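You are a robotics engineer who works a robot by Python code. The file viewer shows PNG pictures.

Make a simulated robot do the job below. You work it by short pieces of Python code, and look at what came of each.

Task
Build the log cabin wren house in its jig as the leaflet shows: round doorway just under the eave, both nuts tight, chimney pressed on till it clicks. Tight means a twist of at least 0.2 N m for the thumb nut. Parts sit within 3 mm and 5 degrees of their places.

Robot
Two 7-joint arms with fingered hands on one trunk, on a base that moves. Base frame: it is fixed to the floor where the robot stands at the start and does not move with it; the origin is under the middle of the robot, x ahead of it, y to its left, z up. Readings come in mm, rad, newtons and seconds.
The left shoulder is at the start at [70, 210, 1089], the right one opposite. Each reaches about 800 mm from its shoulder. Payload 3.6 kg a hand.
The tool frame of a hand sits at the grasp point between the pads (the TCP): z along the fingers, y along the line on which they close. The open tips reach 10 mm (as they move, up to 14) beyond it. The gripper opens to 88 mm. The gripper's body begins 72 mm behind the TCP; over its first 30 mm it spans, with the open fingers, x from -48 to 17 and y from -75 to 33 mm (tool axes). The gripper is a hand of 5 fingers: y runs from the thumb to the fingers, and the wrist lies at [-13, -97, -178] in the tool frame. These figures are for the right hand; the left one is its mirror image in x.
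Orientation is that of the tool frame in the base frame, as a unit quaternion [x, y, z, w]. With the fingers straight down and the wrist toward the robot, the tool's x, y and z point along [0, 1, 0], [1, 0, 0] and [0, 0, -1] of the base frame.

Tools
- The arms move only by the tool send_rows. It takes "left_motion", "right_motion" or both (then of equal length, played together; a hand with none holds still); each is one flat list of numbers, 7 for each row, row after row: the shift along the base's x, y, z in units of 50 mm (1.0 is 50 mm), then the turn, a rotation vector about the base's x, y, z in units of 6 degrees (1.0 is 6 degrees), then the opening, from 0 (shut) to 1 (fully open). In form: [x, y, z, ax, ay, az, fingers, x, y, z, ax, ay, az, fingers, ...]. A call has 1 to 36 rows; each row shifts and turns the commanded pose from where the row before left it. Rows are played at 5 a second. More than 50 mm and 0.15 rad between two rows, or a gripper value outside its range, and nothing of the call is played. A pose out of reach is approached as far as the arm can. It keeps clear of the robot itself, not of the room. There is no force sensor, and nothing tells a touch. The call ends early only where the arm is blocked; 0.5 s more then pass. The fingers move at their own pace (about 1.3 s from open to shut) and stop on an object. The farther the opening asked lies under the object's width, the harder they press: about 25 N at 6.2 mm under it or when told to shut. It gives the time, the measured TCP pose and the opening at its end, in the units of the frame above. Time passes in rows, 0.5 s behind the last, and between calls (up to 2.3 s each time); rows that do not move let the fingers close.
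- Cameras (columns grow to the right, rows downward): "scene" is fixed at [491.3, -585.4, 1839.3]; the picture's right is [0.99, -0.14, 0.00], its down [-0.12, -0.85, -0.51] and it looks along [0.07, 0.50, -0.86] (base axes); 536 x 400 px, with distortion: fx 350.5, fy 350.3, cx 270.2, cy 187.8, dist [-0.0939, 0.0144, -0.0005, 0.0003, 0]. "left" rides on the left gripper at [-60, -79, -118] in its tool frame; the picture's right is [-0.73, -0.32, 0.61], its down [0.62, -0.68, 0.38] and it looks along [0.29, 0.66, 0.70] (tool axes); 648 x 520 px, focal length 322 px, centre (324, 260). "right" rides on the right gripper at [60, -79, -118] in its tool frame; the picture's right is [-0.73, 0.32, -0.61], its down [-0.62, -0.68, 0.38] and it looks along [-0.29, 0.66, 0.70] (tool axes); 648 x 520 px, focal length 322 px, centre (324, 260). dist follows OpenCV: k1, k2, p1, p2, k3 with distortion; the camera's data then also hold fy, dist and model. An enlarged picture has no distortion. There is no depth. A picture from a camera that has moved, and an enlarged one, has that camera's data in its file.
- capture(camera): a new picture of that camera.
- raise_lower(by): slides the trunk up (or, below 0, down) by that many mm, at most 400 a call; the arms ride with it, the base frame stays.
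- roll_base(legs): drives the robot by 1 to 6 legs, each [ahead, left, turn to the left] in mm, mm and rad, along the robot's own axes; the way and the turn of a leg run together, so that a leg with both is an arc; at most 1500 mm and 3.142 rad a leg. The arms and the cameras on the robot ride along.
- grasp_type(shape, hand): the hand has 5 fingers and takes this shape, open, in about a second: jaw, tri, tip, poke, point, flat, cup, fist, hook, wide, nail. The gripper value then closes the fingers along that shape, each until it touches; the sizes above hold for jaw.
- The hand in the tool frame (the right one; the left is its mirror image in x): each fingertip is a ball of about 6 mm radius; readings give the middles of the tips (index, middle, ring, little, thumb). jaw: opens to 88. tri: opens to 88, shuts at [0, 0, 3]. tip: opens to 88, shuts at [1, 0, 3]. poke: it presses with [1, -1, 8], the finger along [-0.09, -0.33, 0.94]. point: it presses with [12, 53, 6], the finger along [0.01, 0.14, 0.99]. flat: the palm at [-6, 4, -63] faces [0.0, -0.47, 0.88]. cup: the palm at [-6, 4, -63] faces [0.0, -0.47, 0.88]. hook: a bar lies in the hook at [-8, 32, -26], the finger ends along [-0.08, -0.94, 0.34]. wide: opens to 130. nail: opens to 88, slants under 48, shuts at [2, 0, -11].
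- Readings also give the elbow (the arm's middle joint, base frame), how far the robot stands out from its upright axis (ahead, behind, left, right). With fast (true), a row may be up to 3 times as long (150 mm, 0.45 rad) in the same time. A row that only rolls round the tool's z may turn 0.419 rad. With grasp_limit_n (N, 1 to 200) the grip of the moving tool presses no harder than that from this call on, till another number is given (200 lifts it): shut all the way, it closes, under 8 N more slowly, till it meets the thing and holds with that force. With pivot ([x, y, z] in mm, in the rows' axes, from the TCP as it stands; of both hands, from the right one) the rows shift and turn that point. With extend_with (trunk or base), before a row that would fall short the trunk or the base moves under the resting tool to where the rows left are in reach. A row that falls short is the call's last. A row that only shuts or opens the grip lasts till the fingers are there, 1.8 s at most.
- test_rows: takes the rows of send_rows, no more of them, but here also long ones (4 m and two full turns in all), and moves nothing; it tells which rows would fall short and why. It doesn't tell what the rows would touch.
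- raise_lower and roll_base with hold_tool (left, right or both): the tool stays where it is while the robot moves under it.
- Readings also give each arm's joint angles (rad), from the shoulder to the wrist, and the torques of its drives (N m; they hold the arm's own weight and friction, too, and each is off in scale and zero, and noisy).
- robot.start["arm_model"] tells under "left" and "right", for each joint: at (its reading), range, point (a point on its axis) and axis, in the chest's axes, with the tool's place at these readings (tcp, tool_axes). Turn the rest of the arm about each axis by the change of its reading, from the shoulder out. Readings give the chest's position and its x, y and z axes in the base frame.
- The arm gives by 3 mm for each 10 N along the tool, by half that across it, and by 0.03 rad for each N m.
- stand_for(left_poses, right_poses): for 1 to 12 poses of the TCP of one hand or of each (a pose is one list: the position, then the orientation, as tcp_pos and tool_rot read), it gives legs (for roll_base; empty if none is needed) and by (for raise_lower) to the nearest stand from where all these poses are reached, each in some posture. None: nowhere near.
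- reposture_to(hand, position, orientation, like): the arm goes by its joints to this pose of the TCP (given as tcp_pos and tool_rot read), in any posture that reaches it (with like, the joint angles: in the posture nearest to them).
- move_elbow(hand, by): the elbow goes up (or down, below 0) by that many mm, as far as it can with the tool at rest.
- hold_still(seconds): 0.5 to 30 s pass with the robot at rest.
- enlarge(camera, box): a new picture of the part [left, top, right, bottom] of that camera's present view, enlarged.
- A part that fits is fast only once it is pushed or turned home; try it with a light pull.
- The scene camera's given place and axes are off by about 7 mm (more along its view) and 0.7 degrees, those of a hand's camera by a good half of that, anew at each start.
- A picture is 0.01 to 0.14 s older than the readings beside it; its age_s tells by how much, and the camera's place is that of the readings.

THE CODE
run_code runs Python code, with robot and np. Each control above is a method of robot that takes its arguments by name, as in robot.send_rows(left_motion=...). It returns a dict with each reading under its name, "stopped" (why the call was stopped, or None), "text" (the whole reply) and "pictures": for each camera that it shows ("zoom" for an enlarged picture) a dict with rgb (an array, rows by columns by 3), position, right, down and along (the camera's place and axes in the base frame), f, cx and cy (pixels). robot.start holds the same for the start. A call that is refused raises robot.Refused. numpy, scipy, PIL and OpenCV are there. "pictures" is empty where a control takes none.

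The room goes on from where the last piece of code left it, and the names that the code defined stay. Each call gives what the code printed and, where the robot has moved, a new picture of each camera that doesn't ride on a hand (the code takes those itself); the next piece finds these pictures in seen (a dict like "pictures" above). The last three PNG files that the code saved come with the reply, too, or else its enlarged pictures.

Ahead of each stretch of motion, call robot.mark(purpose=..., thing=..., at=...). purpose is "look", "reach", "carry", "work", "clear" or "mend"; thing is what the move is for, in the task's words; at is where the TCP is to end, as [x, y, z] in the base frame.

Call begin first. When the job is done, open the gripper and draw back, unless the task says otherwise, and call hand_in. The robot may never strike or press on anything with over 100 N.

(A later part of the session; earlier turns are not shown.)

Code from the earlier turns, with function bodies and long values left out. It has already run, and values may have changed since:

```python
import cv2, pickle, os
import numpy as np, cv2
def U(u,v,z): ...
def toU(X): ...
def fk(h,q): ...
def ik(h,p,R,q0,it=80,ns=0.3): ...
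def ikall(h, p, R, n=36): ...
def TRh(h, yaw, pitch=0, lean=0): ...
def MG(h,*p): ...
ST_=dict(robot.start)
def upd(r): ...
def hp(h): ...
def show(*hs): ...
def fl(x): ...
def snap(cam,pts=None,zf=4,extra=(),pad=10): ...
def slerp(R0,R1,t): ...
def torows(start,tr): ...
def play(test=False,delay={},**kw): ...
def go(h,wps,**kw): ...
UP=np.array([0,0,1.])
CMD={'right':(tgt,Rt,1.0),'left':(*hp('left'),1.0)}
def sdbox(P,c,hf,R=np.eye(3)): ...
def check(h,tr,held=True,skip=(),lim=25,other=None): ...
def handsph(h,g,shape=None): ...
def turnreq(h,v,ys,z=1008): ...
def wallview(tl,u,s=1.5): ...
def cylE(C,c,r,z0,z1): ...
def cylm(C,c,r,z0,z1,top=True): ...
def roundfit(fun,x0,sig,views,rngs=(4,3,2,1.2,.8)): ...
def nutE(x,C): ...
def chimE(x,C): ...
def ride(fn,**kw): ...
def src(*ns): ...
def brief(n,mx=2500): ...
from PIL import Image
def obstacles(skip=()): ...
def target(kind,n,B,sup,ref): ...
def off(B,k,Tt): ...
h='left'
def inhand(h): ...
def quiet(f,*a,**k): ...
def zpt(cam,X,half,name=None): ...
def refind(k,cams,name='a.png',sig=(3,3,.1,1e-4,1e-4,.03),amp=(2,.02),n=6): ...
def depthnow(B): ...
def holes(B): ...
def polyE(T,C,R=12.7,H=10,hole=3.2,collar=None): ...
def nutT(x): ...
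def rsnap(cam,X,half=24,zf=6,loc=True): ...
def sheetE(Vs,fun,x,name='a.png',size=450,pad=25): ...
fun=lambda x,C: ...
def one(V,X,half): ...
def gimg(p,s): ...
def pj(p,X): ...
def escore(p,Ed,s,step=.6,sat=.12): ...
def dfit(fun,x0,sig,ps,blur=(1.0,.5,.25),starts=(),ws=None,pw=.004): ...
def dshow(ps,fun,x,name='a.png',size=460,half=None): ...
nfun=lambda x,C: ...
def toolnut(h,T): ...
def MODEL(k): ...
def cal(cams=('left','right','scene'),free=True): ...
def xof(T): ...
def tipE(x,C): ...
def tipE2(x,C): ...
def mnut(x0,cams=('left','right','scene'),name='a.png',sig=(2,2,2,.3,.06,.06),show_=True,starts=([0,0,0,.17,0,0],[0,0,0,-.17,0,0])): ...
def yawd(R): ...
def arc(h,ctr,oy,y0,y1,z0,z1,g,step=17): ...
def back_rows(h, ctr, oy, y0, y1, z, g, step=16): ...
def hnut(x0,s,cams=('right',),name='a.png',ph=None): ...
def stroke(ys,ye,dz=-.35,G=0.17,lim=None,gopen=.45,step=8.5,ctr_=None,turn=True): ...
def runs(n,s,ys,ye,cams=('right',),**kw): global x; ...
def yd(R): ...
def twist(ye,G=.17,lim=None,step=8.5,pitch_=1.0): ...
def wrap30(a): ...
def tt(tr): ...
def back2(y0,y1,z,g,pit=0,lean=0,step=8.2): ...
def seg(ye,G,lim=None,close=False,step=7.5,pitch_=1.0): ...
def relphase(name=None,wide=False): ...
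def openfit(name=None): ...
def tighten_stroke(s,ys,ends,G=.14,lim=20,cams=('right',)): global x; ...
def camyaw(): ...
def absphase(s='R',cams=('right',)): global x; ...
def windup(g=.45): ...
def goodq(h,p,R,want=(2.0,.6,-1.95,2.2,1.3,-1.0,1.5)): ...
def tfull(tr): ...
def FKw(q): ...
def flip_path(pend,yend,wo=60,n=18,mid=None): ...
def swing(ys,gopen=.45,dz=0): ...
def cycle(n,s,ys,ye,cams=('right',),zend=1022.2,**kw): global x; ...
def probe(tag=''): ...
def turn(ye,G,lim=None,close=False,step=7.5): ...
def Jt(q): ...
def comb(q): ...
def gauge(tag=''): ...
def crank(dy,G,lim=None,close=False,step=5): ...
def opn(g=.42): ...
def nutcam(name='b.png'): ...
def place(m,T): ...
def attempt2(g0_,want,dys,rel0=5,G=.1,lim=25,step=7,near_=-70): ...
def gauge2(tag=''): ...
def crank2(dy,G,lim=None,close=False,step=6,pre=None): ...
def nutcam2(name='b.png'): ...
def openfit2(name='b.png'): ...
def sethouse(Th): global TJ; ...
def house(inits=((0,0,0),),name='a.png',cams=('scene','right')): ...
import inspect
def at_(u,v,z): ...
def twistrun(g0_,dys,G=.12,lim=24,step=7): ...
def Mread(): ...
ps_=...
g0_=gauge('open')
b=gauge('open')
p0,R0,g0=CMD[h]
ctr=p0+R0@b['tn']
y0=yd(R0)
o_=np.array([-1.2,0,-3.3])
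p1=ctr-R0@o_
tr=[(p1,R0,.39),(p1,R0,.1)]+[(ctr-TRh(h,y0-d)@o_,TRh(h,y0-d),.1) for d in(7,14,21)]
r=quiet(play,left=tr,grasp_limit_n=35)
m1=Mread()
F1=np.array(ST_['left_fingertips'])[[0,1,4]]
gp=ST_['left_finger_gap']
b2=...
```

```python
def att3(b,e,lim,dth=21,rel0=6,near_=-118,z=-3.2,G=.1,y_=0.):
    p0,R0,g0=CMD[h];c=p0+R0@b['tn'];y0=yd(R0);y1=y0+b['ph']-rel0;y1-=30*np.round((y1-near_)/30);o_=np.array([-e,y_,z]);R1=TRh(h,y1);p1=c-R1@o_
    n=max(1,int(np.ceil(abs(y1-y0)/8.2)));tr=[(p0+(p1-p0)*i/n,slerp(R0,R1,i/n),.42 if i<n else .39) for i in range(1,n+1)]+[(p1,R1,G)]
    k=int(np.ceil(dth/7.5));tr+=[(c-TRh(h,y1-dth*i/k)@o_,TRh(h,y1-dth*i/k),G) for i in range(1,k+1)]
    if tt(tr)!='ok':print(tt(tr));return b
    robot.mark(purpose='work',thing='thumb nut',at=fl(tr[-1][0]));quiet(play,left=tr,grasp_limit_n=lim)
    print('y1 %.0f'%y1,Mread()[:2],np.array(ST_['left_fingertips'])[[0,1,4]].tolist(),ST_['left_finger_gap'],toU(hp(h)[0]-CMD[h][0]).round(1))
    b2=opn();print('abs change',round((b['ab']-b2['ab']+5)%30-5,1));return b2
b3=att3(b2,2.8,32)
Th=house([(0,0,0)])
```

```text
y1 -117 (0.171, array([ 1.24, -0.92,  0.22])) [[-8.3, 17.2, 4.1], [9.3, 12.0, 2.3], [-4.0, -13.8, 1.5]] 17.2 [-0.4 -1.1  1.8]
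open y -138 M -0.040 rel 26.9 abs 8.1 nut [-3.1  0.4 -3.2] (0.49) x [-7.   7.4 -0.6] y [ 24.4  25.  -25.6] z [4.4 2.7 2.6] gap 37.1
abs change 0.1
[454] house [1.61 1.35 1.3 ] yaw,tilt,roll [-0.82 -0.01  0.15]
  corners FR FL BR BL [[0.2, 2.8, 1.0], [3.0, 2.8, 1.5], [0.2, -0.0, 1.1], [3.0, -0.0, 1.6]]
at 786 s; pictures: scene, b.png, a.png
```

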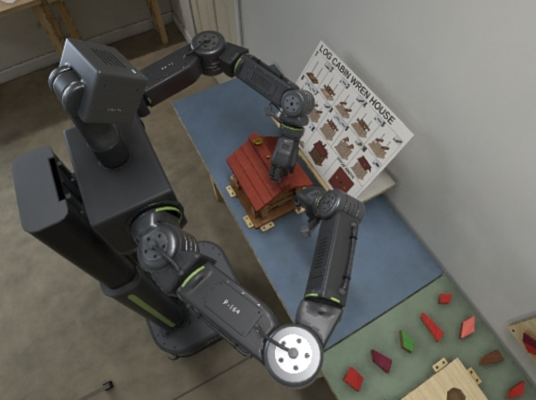

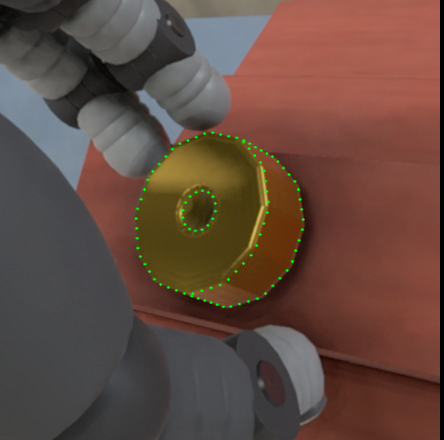

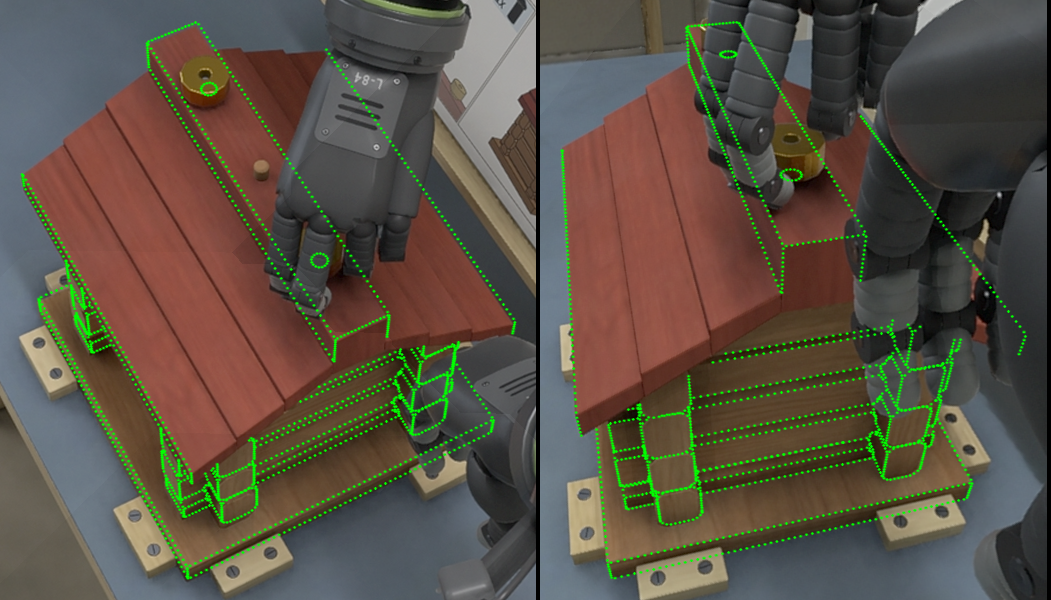

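```python
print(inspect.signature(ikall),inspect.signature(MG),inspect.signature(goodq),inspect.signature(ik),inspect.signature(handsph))
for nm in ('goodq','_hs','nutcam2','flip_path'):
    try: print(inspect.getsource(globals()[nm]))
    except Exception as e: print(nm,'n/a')
print([np.round(j['range'],2).tolist() for j in robot.start['arm_model']['right']['joints']] if 'joints' in robot.start['arm_model']['right'] else robot.start['arm_model']['right'])
print(toU(CMD['right'][0]),yd(CMD['right'][1]),CMD['right'][2],ST_['right_shape'],ST_['right_joint angles'])
ncR=U(532.9,-256.2,1016.9)
def RP(yaw,lean,pitch=0,back=0,o=(0,0,1.)):
    R=TRh('right',yaw,pitch,lean);return ncR-R@np.array(o)-R[:,2]*back,R
def ttr(tr,hh='right'):
    t=robot.test_rows(**{hh+'_motion':torows(CMD[hh],tr)})['text'];l=t.split('\n')[0];return 'ok' if 'every' in l else t[:230]
for lean in(65,78):
  for y0 in(80,65,50,35):
    pa_,Ra=RP(y0,lean,back=45);pb_,Rb=RP(y0,lean)
    tr=go('right',[(pa_+UP*15,Ra,.5,42),(pb_,Rb,.5,20)])+[(*RP(y0-d,lean),.5) for d in(8,16,24,32,40)]
    print(lean,y0,len(tr),ttr(tr))
Image.fromarray(ps_[1]['rgb']).save('a.png')
```

```text
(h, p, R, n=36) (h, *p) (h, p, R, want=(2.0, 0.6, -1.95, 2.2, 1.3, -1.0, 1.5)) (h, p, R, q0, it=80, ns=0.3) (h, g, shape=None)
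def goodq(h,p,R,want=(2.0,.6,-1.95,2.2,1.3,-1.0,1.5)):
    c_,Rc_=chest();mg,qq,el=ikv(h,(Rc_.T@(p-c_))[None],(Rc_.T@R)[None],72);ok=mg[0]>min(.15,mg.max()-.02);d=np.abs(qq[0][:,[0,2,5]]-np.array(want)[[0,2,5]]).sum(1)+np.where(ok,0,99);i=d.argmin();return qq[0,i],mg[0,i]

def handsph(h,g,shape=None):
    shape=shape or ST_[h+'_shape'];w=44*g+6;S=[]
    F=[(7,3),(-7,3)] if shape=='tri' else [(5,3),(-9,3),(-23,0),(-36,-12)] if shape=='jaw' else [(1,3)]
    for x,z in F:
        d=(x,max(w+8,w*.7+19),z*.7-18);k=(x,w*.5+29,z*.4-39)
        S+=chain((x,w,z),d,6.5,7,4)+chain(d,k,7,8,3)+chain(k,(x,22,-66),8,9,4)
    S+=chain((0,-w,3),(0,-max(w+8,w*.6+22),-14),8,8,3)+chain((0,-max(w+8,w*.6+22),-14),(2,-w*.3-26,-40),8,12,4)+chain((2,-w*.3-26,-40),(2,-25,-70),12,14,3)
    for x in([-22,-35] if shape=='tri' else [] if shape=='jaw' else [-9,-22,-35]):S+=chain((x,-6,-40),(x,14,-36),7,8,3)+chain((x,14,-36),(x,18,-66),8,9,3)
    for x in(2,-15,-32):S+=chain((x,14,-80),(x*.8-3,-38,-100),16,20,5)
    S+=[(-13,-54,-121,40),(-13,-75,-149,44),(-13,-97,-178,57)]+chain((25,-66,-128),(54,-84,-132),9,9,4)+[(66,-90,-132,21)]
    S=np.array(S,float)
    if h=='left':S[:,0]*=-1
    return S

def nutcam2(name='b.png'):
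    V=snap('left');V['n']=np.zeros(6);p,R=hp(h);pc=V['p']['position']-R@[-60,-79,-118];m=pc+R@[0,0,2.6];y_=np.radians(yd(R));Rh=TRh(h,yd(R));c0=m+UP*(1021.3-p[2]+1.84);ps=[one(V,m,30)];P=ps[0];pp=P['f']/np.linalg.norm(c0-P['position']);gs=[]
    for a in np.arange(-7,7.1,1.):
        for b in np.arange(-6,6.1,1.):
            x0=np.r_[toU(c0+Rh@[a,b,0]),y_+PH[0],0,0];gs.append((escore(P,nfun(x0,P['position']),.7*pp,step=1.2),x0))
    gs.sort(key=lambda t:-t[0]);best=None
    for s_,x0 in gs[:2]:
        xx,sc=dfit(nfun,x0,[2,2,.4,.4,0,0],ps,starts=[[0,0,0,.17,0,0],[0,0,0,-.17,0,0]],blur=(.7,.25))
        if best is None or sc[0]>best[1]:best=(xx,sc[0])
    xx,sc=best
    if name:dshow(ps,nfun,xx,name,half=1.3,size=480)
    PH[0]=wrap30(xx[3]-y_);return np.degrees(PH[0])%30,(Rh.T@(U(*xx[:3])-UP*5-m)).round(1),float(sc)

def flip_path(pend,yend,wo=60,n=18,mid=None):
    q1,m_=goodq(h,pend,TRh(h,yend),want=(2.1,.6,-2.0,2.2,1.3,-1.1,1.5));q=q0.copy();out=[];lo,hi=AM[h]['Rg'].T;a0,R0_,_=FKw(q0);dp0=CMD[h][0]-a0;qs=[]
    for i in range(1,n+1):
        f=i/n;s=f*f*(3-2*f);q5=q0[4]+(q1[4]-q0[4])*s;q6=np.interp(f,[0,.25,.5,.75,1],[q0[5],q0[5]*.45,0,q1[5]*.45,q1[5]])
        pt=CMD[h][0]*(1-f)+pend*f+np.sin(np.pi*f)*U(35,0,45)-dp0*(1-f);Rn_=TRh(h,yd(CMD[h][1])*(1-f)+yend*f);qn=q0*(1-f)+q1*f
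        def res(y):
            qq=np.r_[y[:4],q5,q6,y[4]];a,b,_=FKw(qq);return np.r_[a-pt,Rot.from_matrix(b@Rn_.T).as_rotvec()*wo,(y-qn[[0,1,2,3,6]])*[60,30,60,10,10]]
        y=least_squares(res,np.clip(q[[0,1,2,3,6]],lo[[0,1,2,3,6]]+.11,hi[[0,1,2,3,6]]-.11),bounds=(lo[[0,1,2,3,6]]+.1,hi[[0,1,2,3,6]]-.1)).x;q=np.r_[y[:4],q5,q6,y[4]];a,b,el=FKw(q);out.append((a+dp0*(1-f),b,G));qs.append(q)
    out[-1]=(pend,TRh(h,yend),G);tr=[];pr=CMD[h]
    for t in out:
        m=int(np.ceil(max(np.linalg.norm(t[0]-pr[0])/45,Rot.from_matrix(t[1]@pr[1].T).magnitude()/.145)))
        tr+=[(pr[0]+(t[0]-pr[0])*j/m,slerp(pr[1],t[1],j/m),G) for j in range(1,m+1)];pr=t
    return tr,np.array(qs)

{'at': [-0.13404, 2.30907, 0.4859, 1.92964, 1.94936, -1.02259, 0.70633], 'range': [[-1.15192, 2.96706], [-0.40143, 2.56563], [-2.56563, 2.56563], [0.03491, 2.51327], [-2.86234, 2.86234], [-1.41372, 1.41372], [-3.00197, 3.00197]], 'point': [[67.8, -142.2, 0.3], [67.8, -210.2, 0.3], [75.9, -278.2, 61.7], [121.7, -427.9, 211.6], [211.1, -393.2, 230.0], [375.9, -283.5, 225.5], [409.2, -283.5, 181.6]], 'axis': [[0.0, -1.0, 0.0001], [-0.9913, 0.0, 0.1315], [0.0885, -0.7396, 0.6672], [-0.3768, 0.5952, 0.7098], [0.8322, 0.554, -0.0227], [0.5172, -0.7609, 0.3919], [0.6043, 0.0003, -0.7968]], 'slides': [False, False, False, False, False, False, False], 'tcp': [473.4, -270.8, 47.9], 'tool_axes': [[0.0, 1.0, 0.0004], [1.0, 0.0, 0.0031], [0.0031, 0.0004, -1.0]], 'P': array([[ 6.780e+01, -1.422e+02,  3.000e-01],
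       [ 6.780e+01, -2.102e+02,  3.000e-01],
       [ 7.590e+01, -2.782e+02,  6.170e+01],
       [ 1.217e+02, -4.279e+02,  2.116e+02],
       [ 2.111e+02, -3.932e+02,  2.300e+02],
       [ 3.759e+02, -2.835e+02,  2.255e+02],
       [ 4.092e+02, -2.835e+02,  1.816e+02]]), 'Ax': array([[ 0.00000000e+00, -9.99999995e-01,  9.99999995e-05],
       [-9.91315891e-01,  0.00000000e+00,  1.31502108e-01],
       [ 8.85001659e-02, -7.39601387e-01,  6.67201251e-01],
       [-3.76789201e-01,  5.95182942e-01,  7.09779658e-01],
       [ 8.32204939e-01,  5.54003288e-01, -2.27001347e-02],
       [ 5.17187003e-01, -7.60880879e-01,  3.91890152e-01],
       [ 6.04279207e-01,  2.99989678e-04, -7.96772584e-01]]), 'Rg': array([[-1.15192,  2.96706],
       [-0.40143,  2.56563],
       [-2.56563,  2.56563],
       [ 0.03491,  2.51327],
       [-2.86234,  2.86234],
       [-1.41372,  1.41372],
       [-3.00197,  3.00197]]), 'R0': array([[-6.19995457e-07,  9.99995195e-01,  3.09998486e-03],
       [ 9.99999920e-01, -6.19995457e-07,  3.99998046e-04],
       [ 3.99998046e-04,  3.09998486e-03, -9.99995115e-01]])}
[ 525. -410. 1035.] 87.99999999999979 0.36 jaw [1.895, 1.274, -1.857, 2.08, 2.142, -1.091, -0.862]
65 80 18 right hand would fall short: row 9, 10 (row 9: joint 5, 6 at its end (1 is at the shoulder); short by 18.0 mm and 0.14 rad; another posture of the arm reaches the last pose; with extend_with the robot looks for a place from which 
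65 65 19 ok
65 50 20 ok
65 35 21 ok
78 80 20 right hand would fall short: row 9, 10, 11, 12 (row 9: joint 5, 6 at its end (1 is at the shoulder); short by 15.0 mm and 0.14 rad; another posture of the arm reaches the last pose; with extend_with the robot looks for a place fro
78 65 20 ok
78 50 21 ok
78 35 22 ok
at 786 s; pictures: scene, a.png
```

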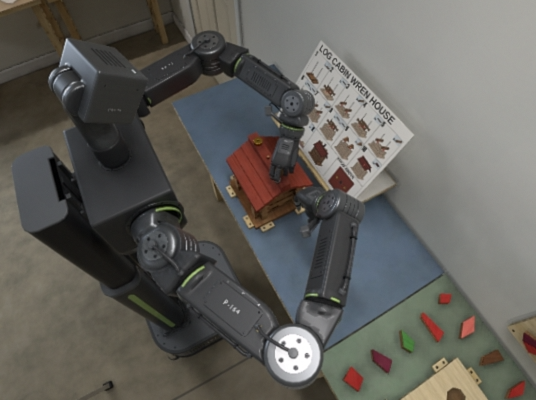

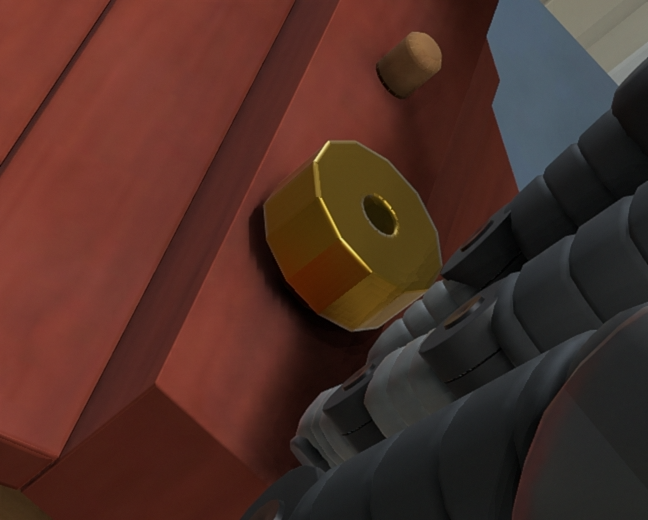

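```python
p0,R0,g0=CMD['left'];RL=TRh('left',-25);pS=U(534.8,-167,1013)
trL=go('left',[(p0+UP*26,R0,.42,16),(U(540,-215,1052),TRh('left',-85),.25,42),(pS+UP*28,RL,.1,42),(pS+UP*6,RL,.1,14)],rnd=8)
print(len(trL),ttr(trL,'left'));check('left',trL)
sh=ST_['right_shape'];ST_['right_shape']='tip'
for lean in(70,78,85):
  for y in(40,25,10,-5,-15):
    p,R=RP(y,lean);c=CMD['right'];CMD['right']=(p,R,.25);cl_=CMD['left'];CMD['left']=(pS,RL,.1);print(lean,y,end=' ');check('right',[(p,R,.25)],skip=('n2','rodR'),other='left' if False else None);CMD['right']=c;CMD['left']=cl_
ST_['right_shape']=sh
for lean in(78,85):
  for y0 in(40,25):
    pa_,Ra=RP(y0,lean,back=45);pb_,Rb=RP(y0,lean)
    tr=go('right',[(pa_+UP*15,Ra,.5,42),(pb_,Rb,.5,20)])+[(*RP(y0-d,lean),.5) for d in(8,16,24,32,40,48)]
    print(lean,y0,len(tr),ttr(tr))
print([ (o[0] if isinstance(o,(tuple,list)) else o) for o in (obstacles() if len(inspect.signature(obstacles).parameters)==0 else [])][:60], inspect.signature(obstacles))
Image.fromarray(ps_[1]['rgb']).save('a.png')
```

```text
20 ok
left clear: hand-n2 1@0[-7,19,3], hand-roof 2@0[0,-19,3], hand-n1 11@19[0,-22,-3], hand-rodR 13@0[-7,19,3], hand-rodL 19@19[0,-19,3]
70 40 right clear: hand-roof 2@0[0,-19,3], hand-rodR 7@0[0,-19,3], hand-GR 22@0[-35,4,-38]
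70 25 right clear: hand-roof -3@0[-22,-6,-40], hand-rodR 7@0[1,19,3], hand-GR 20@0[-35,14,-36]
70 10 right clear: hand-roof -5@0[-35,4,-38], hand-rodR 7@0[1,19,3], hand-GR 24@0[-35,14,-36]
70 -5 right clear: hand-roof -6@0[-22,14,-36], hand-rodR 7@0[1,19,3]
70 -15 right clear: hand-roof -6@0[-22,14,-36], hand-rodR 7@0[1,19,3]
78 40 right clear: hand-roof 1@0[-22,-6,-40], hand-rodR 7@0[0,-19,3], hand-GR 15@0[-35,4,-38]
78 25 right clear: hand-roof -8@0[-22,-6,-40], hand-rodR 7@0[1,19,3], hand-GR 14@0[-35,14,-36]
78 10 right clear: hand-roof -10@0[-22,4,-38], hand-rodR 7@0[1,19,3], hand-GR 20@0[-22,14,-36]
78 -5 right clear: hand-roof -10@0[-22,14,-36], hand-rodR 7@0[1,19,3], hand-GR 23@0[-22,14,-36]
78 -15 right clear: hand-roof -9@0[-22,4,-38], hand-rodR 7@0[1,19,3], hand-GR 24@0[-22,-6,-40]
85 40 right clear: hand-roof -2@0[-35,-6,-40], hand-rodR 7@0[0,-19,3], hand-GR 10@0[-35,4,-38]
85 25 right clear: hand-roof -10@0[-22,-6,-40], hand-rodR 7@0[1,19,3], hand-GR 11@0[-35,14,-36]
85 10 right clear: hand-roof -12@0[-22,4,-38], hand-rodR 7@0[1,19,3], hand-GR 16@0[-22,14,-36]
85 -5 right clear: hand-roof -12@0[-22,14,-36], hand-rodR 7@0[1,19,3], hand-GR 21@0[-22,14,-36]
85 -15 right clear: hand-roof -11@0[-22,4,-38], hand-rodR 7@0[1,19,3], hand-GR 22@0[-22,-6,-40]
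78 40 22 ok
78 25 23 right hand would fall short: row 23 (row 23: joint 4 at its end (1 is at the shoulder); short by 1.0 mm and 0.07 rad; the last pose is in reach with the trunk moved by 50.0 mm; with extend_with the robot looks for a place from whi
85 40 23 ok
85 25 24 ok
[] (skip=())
at 786 s; pictures: scene, a.png
```

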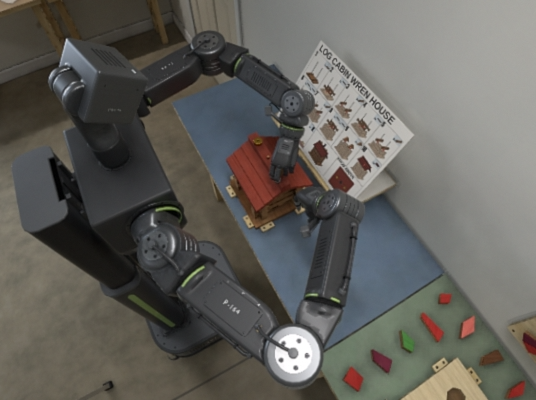

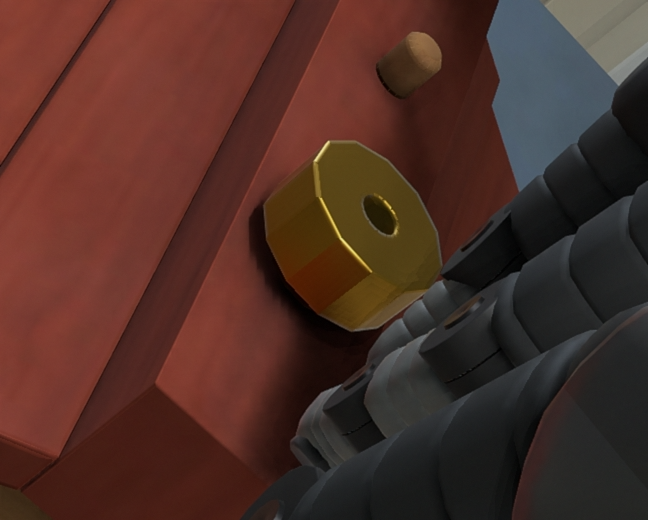

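```python
ob=obstacles();print(type(ob),len(ob),str(ob[0] if isinstance(ob,list) else list(ob.items())[0])[:400]);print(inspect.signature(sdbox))
print([o[0] for o in ob] if isinstance(ob,list) else list(ob))
_h0=handsph
def nontip(h_,g,shape=None):
    S=_h0(h_,g,shape);return S[S[:,2]<-12]
handsph=nontip
sh=ST_['right_shape'];ST_['right_shape']='tip'
for lean in(62,70,78):
  for y in(70,60,50,40,30):
    p,R=RP(y,lean);c=CMD['right'];CMD['right']=(p,R,.25);print(lean,y,end=' ');check('right',[(p,R,.25)],skip=('n2','rodR'),lim=60);CMD['right']=c
ST_['right_shape']=sh;handsph=_h0
for lean in(62,70,78):
  for y0 in(75,70,65):
    pa_,Ra=RP(y0,lean,back=35);pb_,Rb=RP(y0,lean)
    tr=go('right',[(pa_+UP*20,Ra,.5,42),(pb_,Rb,.5,20)])+[(*RP(y0-d,lean),.5) for d in(8,16,24,32,40)]
    print(lean,y0,len(tr),ttr(tr)[:110])
Image.fromarray(ps_[1]['rgb']).save('a.png')
```

```text
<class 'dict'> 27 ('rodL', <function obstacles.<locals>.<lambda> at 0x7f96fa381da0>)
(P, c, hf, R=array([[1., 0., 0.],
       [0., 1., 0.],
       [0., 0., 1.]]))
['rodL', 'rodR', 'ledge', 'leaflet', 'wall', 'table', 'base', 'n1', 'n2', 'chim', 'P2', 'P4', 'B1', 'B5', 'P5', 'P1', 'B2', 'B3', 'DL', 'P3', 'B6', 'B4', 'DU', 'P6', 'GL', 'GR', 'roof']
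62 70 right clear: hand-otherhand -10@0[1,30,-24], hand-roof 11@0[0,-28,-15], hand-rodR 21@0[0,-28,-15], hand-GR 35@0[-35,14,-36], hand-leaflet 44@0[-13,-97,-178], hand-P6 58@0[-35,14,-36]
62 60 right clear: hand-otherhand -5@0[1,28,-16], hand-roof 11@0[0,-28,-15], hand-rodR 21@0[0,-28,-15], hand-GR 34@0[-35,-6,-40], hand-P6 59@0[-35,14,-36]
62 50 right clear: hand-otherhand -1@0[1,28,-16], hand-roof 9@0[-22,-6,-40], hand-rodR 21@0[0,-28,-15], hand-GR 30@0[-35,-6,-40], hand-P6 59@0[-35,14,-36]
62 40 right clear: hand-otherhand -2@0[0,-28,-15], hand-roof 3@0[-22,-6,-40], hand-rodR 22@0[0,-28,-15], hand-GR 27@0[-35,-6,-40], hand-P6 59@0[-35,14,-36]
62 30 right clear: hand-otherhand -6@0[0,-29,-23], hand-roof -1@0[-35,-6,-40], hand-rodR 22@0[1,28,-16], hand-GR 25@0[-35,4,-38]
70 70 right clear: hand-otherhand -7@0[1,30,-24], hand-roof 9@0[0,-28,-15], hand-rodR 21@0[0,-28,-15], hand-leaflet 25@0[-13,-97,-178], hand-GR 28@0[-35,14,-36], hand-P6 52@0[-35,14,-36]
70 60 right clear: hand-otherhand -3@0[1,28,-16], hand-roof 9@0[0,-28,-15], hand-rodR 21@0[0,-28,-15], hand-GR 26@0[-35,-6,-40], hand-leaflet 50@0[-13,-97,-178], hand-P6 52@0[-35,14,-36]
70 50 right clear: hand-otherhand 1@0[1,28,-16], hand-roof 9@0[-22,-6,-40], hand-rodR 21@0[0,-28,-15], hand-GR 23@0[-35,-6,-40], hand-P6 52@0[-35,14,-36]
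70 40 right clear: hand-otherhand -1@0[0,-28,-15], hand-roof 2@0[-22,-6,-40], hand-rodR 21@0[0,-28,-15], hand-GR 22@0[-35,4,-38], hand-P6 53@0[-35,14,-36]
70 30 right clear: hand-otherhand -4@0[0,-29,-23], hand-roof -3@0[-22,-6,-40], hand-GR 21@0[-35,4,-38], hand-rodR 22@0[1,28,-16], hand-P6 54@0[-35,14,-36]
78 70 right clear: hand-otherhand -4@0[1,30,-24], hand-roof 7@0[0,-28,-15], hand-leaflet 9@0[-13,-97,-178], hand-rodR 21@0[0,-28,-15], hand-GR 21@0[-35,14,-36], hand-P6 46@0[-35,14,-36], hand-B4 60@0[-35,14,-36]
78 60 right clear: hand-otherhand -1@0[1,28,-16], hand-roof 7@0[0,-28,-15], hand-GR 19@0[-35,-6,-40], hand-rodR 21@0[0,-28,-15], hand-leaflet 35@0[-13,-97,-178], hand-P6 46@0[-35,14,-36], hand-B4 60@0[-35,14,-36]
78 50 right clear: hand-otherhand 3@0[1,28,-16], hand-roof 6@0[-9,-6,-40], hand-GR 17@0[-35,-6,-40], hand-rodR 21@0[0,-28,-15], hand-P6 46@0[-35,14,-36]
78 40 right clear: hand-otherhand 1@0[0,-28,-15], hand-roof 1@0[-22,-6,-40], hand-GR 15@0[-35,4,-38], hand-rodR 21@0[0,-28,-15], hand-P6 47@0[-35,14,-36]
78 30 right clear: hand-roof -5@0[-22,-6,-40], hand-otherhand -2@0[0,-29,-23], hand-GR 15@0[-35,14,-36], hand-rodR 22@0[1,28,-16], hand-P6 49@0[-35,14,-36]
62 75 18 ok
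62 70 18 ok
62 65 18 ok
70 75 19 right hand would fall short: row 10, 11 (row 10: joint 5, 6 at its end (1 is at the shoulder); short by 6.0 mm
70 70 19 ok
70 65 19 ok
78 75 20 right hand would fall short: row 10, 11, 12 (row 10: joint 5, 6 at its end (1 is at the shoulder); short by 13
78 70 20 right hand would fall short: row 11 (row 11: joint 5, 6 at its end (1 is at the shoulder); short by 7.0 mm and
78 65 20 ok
at 786 s; pictures: scene, a.png
```

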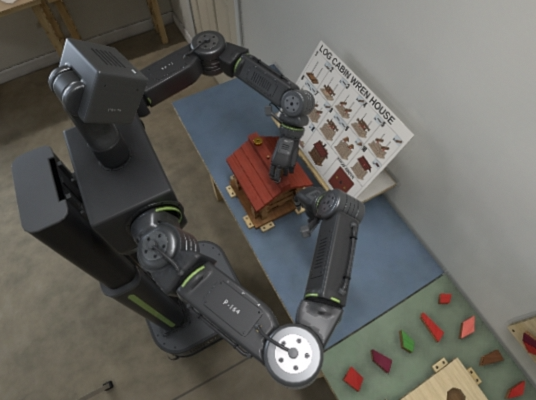

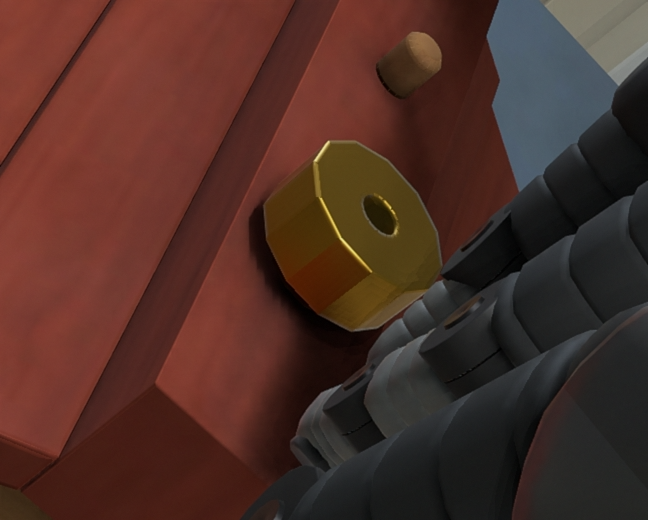

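```python
LN=72
trL=go('left',[(p0+UP*26,R0,.42,16),(U(540,-215,1052),TRh('left',-85),.25,42),(pS+UP*28,RL,.1,42),(pS+UP*5,RL,.1,14)],rnd=8)+[(pS+UP*dz,RL,.1) for dz in(1,-3,-6.5)]
pb_,Rb=RP(64,LN)
sh=ST_['right_shape'];ST_['right_shape']='tip';c=CMD['right'];CMD['right']=(c[0],c[1],1.)
trR=go('right',[(pb_+U(22,-22,34),Rb,.5,42),(pb_+U(2,-1,20),Rb,.46,20),(pb_+UP*6,Rb,.46,10)],rnd=10)
print(len(trL),len(trR));cl_=CMD['left'];CMD['left']=(pS,RL,.1);check('right',trR,lim=40);CMD['left']=cl_
ST_['right_shape']=sh;CMD['right']=c
print(ttr(trR),ttr(trL,'left'))
dl=max(0,len(trL)-len(trR));print(dl)
for i in range(len(trL)):
    j=max(0,i-dl);j=min(j,len(trR)-1);print(i,toU(trL[i][0]).round(0),round(yd(trL[i][1])),toU(trR[j][0]).round(0))
Image.fromarray(ps_[1]['rgb']).save('a.png')
```

```text
23 15
right clear: hand-n2 8@14[0,-19,3], hand-roof 8@14[0,-19,3], hand-rodR 17@14[0,-19,3], hand-GR 31@14[-35,-6,-40], hand-otherhand 34@13[1,27,-9], hand-leaflet 38@14[-13,-97,-178]
ok ok
8
0 [ 537. -256. 1023.] -138 [ 526. -408. 1035.]
1 [ 537. -256. 1038.] -138 [ 526. -408. 1035.]
2 [ 537. -253. 1043.] -135 [ 526. -408. 1035.]
3 [ 537. -248. 1044.] -128 [ 526. -408. 1035.]
4 [ 538. -242. 1046.] -120 [ 526. -408. 1035.]
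5 [ 538. -236. 1047.] -113 [ 526. -408. 1035.]
6 [ 539. -230. 1048.] -105 [ 526. -408. 1035.]
7 [ 539. -224. 1050.] -97 [ 526. -408. 1035.]
8 [ 540. -218. 1051.] -89 [ 526. -408. 1035.]
9 [ 540. -212. 1051.] -82 [ 527. -401. 1036.]
10 [ 539. -206. 1050.] -74 [ 530. -390. 1037.]
11 [ 538. -200. 1049.] -66 [ 533. -377. 1039.]
12 [ 538. -194. 1047.] -58 [ 536. -363. 1041.]
13 [ 537. -188. 1046.] -51 [ 539. -350. 1042.]
14 [ 536. -181. 1044.] -43 [ 542. -336. 1044.]
15 [ 536. -175. 1043.] -35 [ 546. -322. 1046.]
16 [ 535. -170. 1042.] -29 [ 549. -309. 1047.]
17 [ 535. -167. 1038.] -25 [ 552. -295. 1049.]
18 [ 535. -167. 1025.] -25 [ 555. -284. 1051.]
19 [ 535. -167. 1018.] -25 [ 549. -272. 1047.]
20 [ 535. -167. 1014.] -25 [ 538. -260. 1038.]
21 [ 535. -167. 1010.] -25 [ 535. -257. 1029.]
22 [ 535. -167. 1006.] -25 [ 534. -257. 1023.]
at 786 s; pictures: scene, a.png
```

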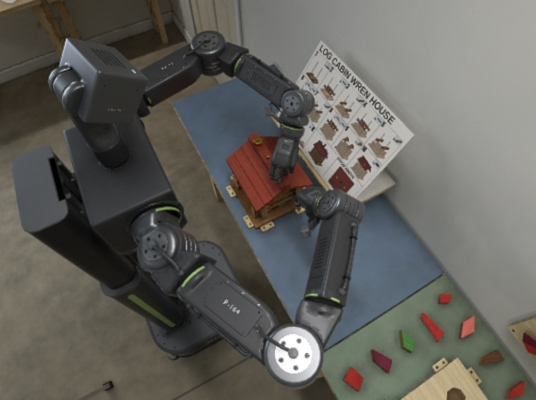

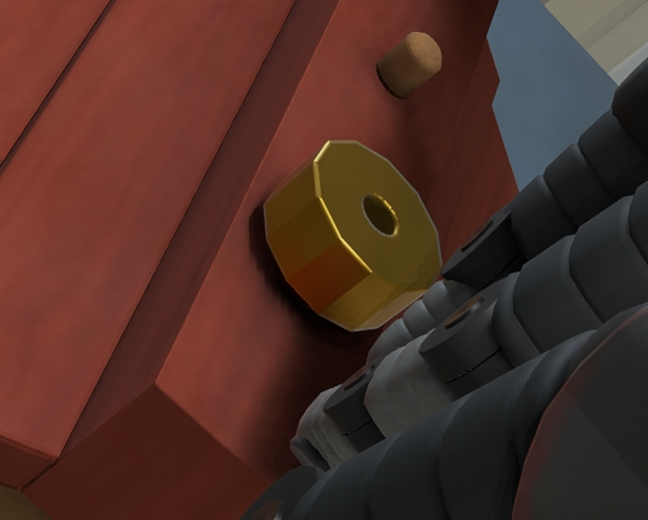

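```python
robot.mark(purpose='reach',thing='thumb nut',at=fl(pb_))
r=upd(robot.grasp_type(shape='tip',hand='right'));c=CMD['right'];CMD['right']=(c[0],c[1],1.)
ok=play(test=True,left=trL,right=trR,delay={'right':8})
if ok:
    r=play(left=trL,right=trR,delay={'right':8});show()
print(np.array(ST_['left_fingertips']),np.array(ST_['right_fingertips']))
Image.fromarray(np.hstack([robot.capture(camera=c)['pictures'][c]['rgb'] for c in('left','right')])).save('a.png')
Image.fromarray(np.hstack([np.array(zpt(c,U(533,-256,1018),hf).resize((600,480))) for c,hf in(('left',80),('right',80),('scene',25))])).save('b.png')
```

```text
23 rows: ['every row is in reach']
left 23 rows; err [-0.8  3.2  7.1] [-0.13 -0.3  -0.3 ] gap 8.2
right 23 rows; err [-1.8  1.2  0.5] [-0.06  0.3  -0.12] gap 40.7
{"left joints allow a turn about the tool's z of": [0.524, -2.443], "right joints allow a turn about the tool's z of": [1.745, -0.349]}
left [ 534.  -163.8 1013.6] [-2.53e+01 -3.20e-01  1.00e-02] gap 8.2 q [ 2.21  0.5  -2.2   2.34  1.02 -0.88  1.64]
right [ 532.  -255.4 1023.7] [63.89  0.19 72.24] gap 40.7 q [ 1.25  0.78 -1.49  1.56  2.7  -1.2  -0.25]
t 792.6 base [ 119.3 -198.8] 0.37 chest z 1187.7
[[ -6.6   4.9   1.4]
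 [  8.1   3.9   0.6]
 [ 21.1  -6.2 -48.8]
 [ 30.1  -7.  -53.9]
 [ -0.8  -0.1  -1.5]] [[ -0.3  27.7   3.2]
 [ -7.9  -2.8 -38.7]
 [-20.5  -5.4 -47.6]
 [-30.1  -7.  -51.9]
 [ -0.1 -26.7   3.2]]
at 793 s; pictures: scene, a.png, b.png
```

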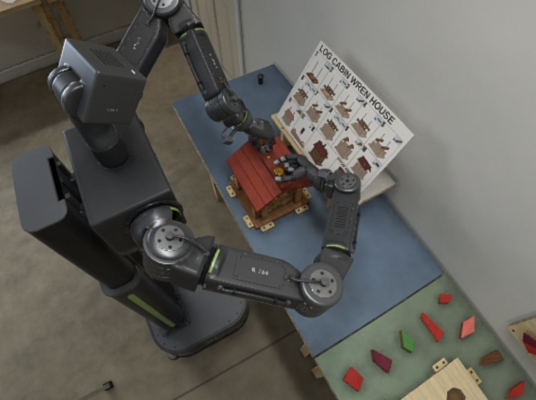

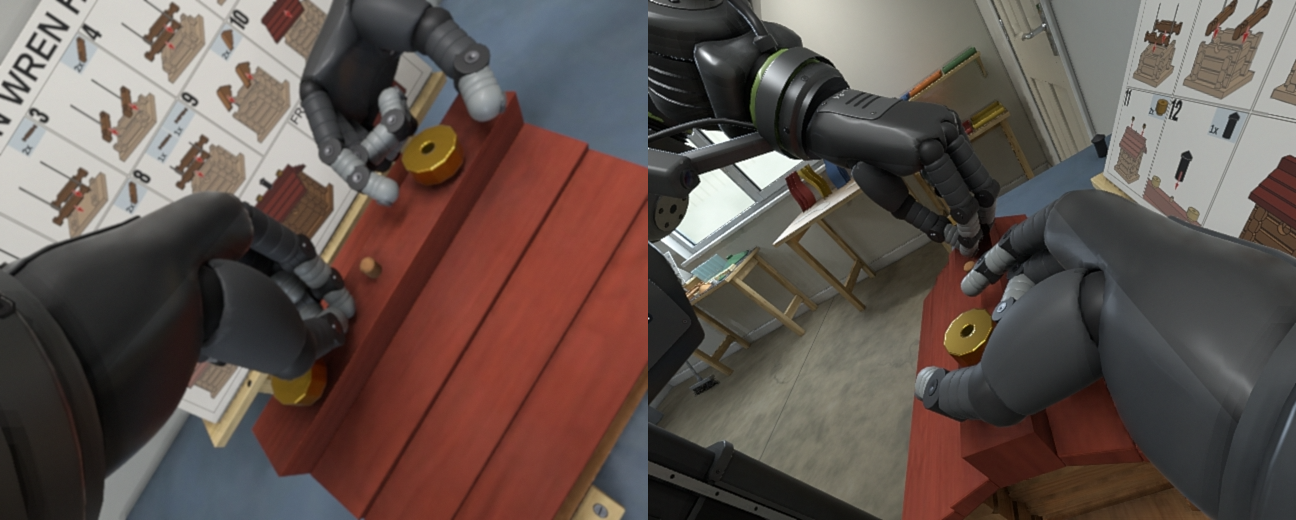

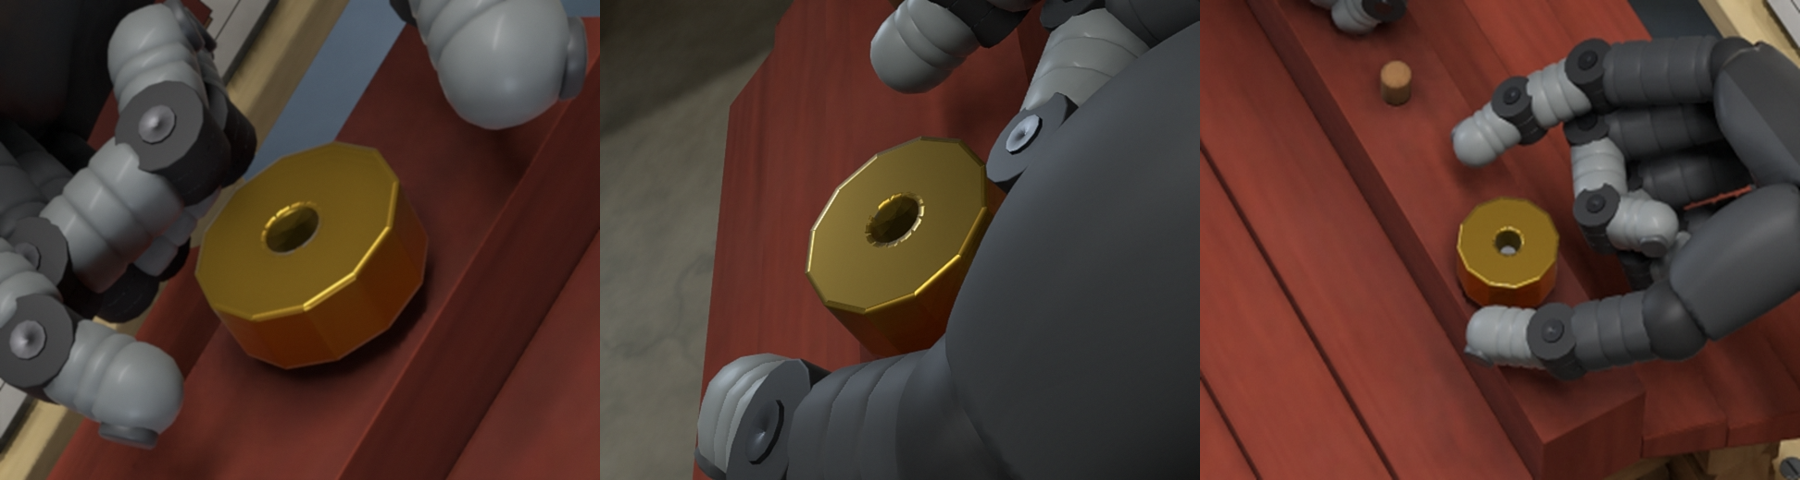

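```python
def nutR(name='b.png',ph0=8.):
    # nut in the right tool frame (right camera) and absolute phase (left camera)
    V=snap('right');V['n']=np.zeros(6);p,R=hp('right');pc=V['p']['position']-R@[60,-79,-118];c0=U(532.9,-256.2,1021.7);ps=[one(V,c0-UP*4,26)];P=ps[0];pp=P['f']/np.linalg.norm(c0-P['position']);gs=[]
    for a in np.arange(-5,5.1,1.):
        for b in np.arange(-5,5.1,1.):
            x0=np.r_[toU(c0+P['right']*a+P['down']*b),np.radians(ph0),0,0];gs.append((escore(P,nfun(x0,P['position']),.7*pp,step=1.2),x0))
    gs.sort(key=lambda t:-t[0]);d=toU(c0-P['position']);d/=np.linalg.norm(d);x0=gs[0][1]
    f=lambda y,C:nfun(np.r_[y[:3]+d*y[4],y[3],0,0],C)
    y,sc=dfit(f,np.r_[x0[:4],0],[2,2,2,.4,4],ps,starts=[[0,0,0,a,b] for a in(-.17,0,.17) for b in(-2,2)],blur=(.7,.25),pw=.001);xx=np.r_[y[:3]+d*y[4],y[3],0,0]
    tn=R.T@(U(*xx[:3])-UP*5-pc)
    VL=snap('left');VL['n']=np.zeros(6);pl=[one(VL,c0-UP*4,26)];P=pl[0];pp=P['f']/np.linalg.norm(c0-P['position']);gs=[]
    for a in np.arange(-6,6.1,1.):
        for b in np.arange(-6,6.1,1.):
            x0=np.r_[toU(c0+P['right']*a+P['down']*b),np.radians(ph0),0,0];gs.append((escore(P,nfun(x0,P['position']),.7*pp,step=1.2),x0))
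    gs.sort(key=lambda t:-t[0]);xl,sl=dfit(nfun,gs[0][1],[2,2,2,.4,0,0],pl,starts=[[0,0,0,a,0,0] for a in(-.17,0,.17)],blur=(.7,.25))
    dshow(ps,nfun,xx,'t1.png',half=1.5,size=480);dshow(pl,nfun,xl,'t2.png',half=1.5,size=480)
    im=np.hstack([np.array(Image.open(n).convert('RGB'))[:480] for n in('t1.png','t2.png')]);os.remove('t1.png');os.remove('t2.png');Image.fromarray(im).save(name)
    print('nut mid in right tool',tn.round(1),'phaseR %.1f (%.2f) phaseL %.1f (%.2f)'%(np.degrees(xx[3])%30,sc[0],np.degrees(xl[3])%30,sl[0]),'posR',xx[:3].round(1),'posL',xl[:3].round(1),'TCP',toU(p).round(1))
    return dict(tn=tn,ab=np.degrees(xl[3])%30,abR=np.degrees(xx[3])%30)
import os
n0=nutR()
def MR():
    q=np.array(ST_['right_joint angles']);a,b,P,Ax=fk('right',q);J=np.array([np.cross(Ax,a-P)@b[:,k]/1000 for k in(0,1,2)]).T
    tq=np.array(ST_['right_joint torques']);return tq,(Ax@[0,0,-1]).round(2),J.round(3)
print(MR())
```

```text
nut mid in right tool [-9.6  0.5 -0.5] phaseR 8.2 (0.47) phaseL 8.6 (0.53) posR [ 533.3 -254.5 1020.3] posL [ 531.6 -254.8 1022.3] TCP [ 532.  -255.4 1023.7]
(array([13.31,  1.13,  5.89,  1.98,  0.62,  0.07,  0.02]), array([-0.  ,  0.95,  0.22, -0.96,  0.14,  0.97,  0.25]), array([[ 0.278,  0.071, -0.243],
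       [-0.137, -0.269, -0.266],
       [ 0.289,  0.096, -0.216],
       [ 0.199, -0.03 ,  0.307],
       [ 0.192,  0.037, -0.034],
       [-0.049,  0.174, -0.092],
       [ 0.03 ,  0.01 , -0.008]]))
at 793 s; pictures: b.png
```

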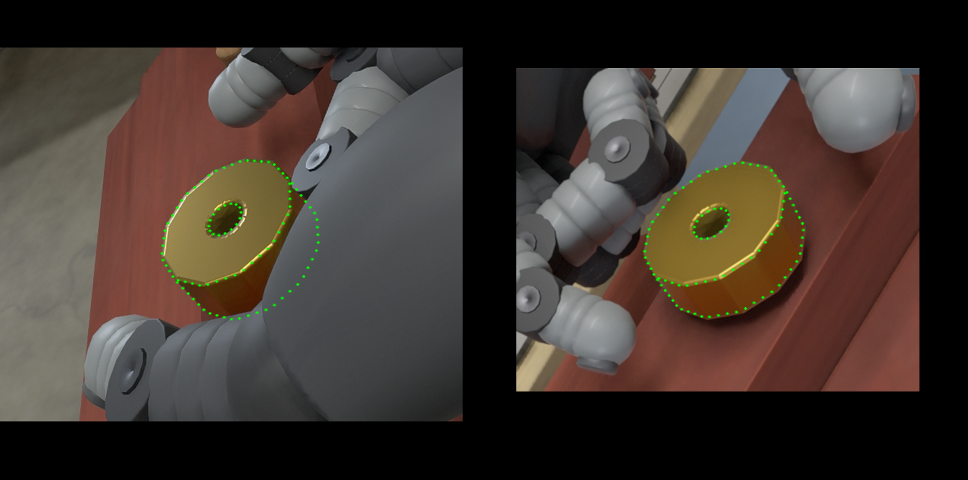

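```python
p0,R0,g0=CMD['right'];wantR=np.array([-1.2,.5,1.9]);p1=p0+R0@(n0['tn']-wantR);print(toU(p1-p0))
tr=[(p0+(p1-p0)*.6,R0,.43),(p1,R0,.38),(p1,R0,.1)]
robot.mark(purpose='reach',thing='thumb nut',at=fl(p1));r=play(right=tr,grasp_limit_n=35)
def rst():
    print(np.array(ST_['right_fingertips'])[[0,4]].tolist(),'gap',ST_['right_finger_gap'],'tq',ST_['right_joint torques'][3:],'err',toU(hp('right')[0]-CMD['right'][0]).round(1),'L',toU(hp('left')[0]).round(1))
rst();n1_=nutR()
Image.fromarray(np.hstack([np.array(zpt(c,U(533,-256,1018),hf).resize((600,480))) for c,hf in(('left',80),('right',80),('scene',25))])).save('a.png')
```

```text
[ 4.3681468  -2.07967664 -7.21262202]
right 3 rows; err [ 0.3  1.5 -1.1] [-0.4   0.52 -0.68] gap 10.0
{"right joints allow a turn about the tool's z of": [1.745, -0.349]}
[[3.2, -1.8, -1.6], [-3.5, 6.5, -4.0]] gap 10.0 tq [7.65, 2.37, -2.65, 0.45] err [ 0.3  1.5 -1.1] L [ 535.3 -164.2 1020.1]
nut mid in right tool [ 7.6  0.1 14.5] phaseR 0.1 (0.57) phaseL 14.6 (0.58) posR [ 527.3 -255.  1022.2] posL [ 530.4 -254.6 1023.5] TCP [ 538.4 -257.2 1014.9]
at 802 s; pictures: scene, b.png, a.png
```

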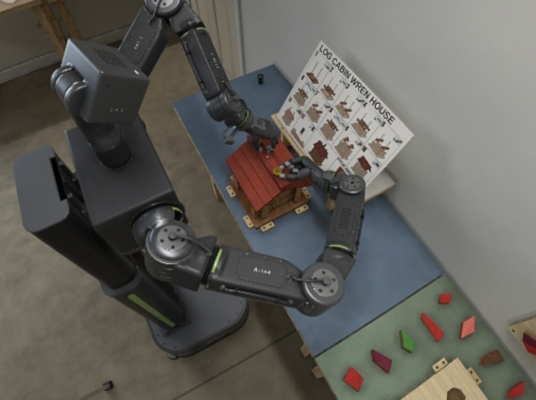

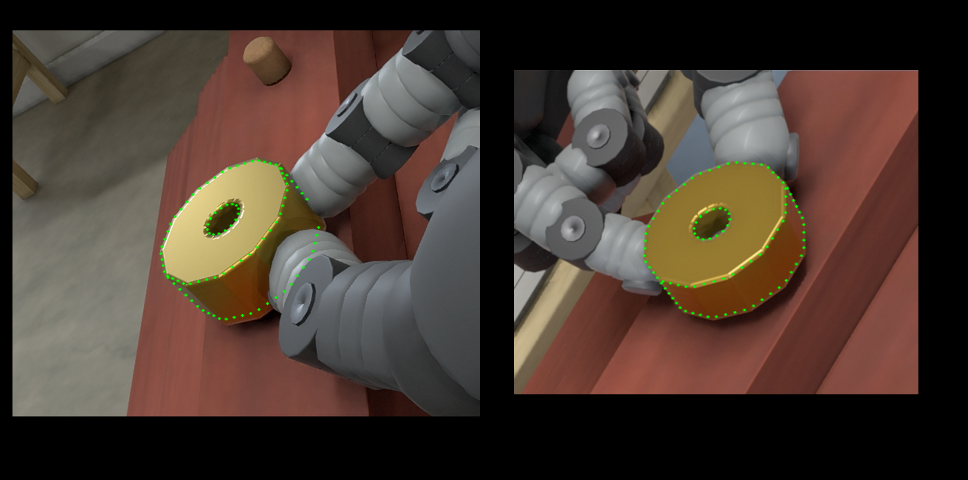

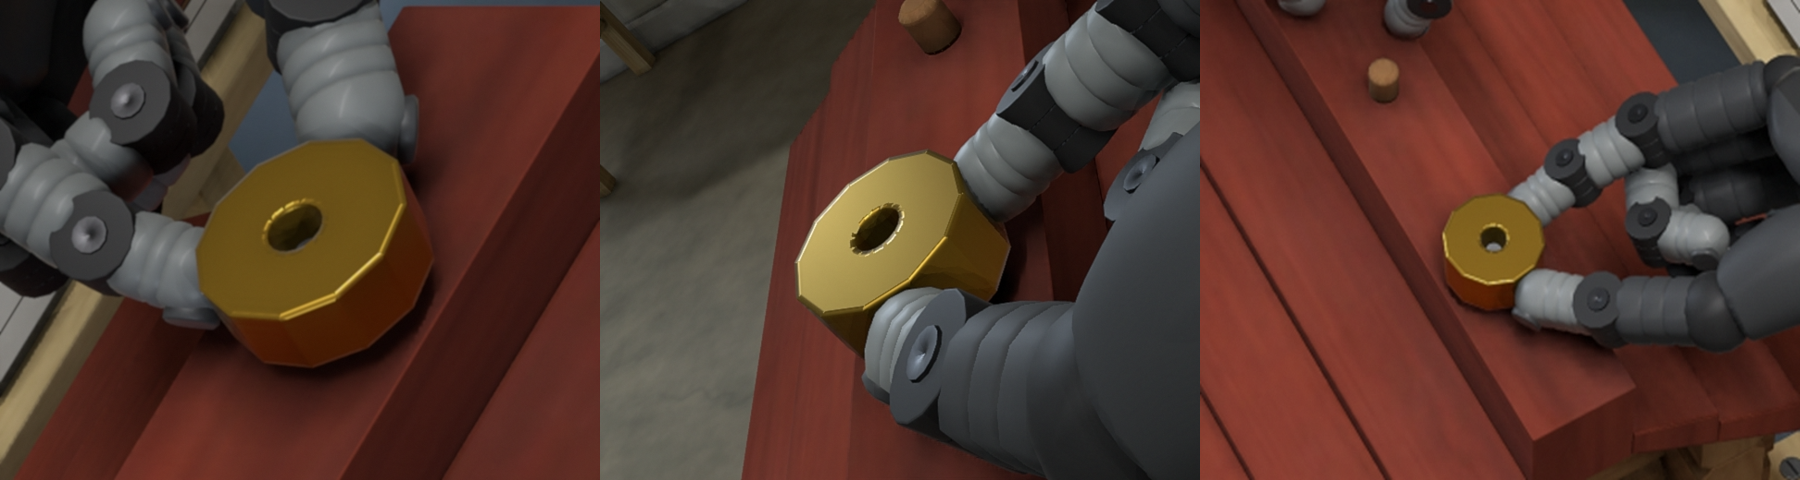

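```python
p0,R0,g0=CMD['right'];bk=-R0[:,2]*[1,1,0];bk/=np.linalg.norm(bk)
tr=[(p0+bk*d+UP*dz,R0,.1) for d,dz in((3,0),(7,0),(11,.5),(15,1.5),(20,3))]+[(p0+bk*20+UP*3,R0,.46)]
robot.mark(purpose='mend',thing='cabin',at=fl(tr[-1][0]));r=play(right=tr);rst()
Th=house([(0,0,0),(-1.5,0,0),(-3,0,0)],cams=('scene','left'))
Image.fromarray(np.hstack([np.array(zpt(c,U(533,-256,1018),hf).resize((600,480))) for c,hf in(('left',80),('right',80),('scene',25))])).save('b.png')
```

```text
right 6 rows; err [-2.5  2.1  1.2] [-0.15  0.33 -0.05] gap 38.1
{"right joints allow a turn about the tool's z of": [1.745, -0.175]}
[[-0.1, 26.6, 4.1], [0.0, -27.0, 2.3]] gap 38.1 tq [1.4, 0.69, 0.0, 0.0] err [-2.5  2.1  1.2] L [ 534.3 -165.5 1015. ]
[419, 419, 146] house [-0.12 -0.26 -1.01] yaw,tilt,roll [-0.01 -0.08  0.47]
  corners FR FL BR BL [[-0.1, -0.1, -2.0], [-0.1, -0.1, -0.3], [-0.1, -0.1, -1.7], [-0.1, -0.1, -0.1]]
at 812 s; pictures: scene, a.png, b.png
```

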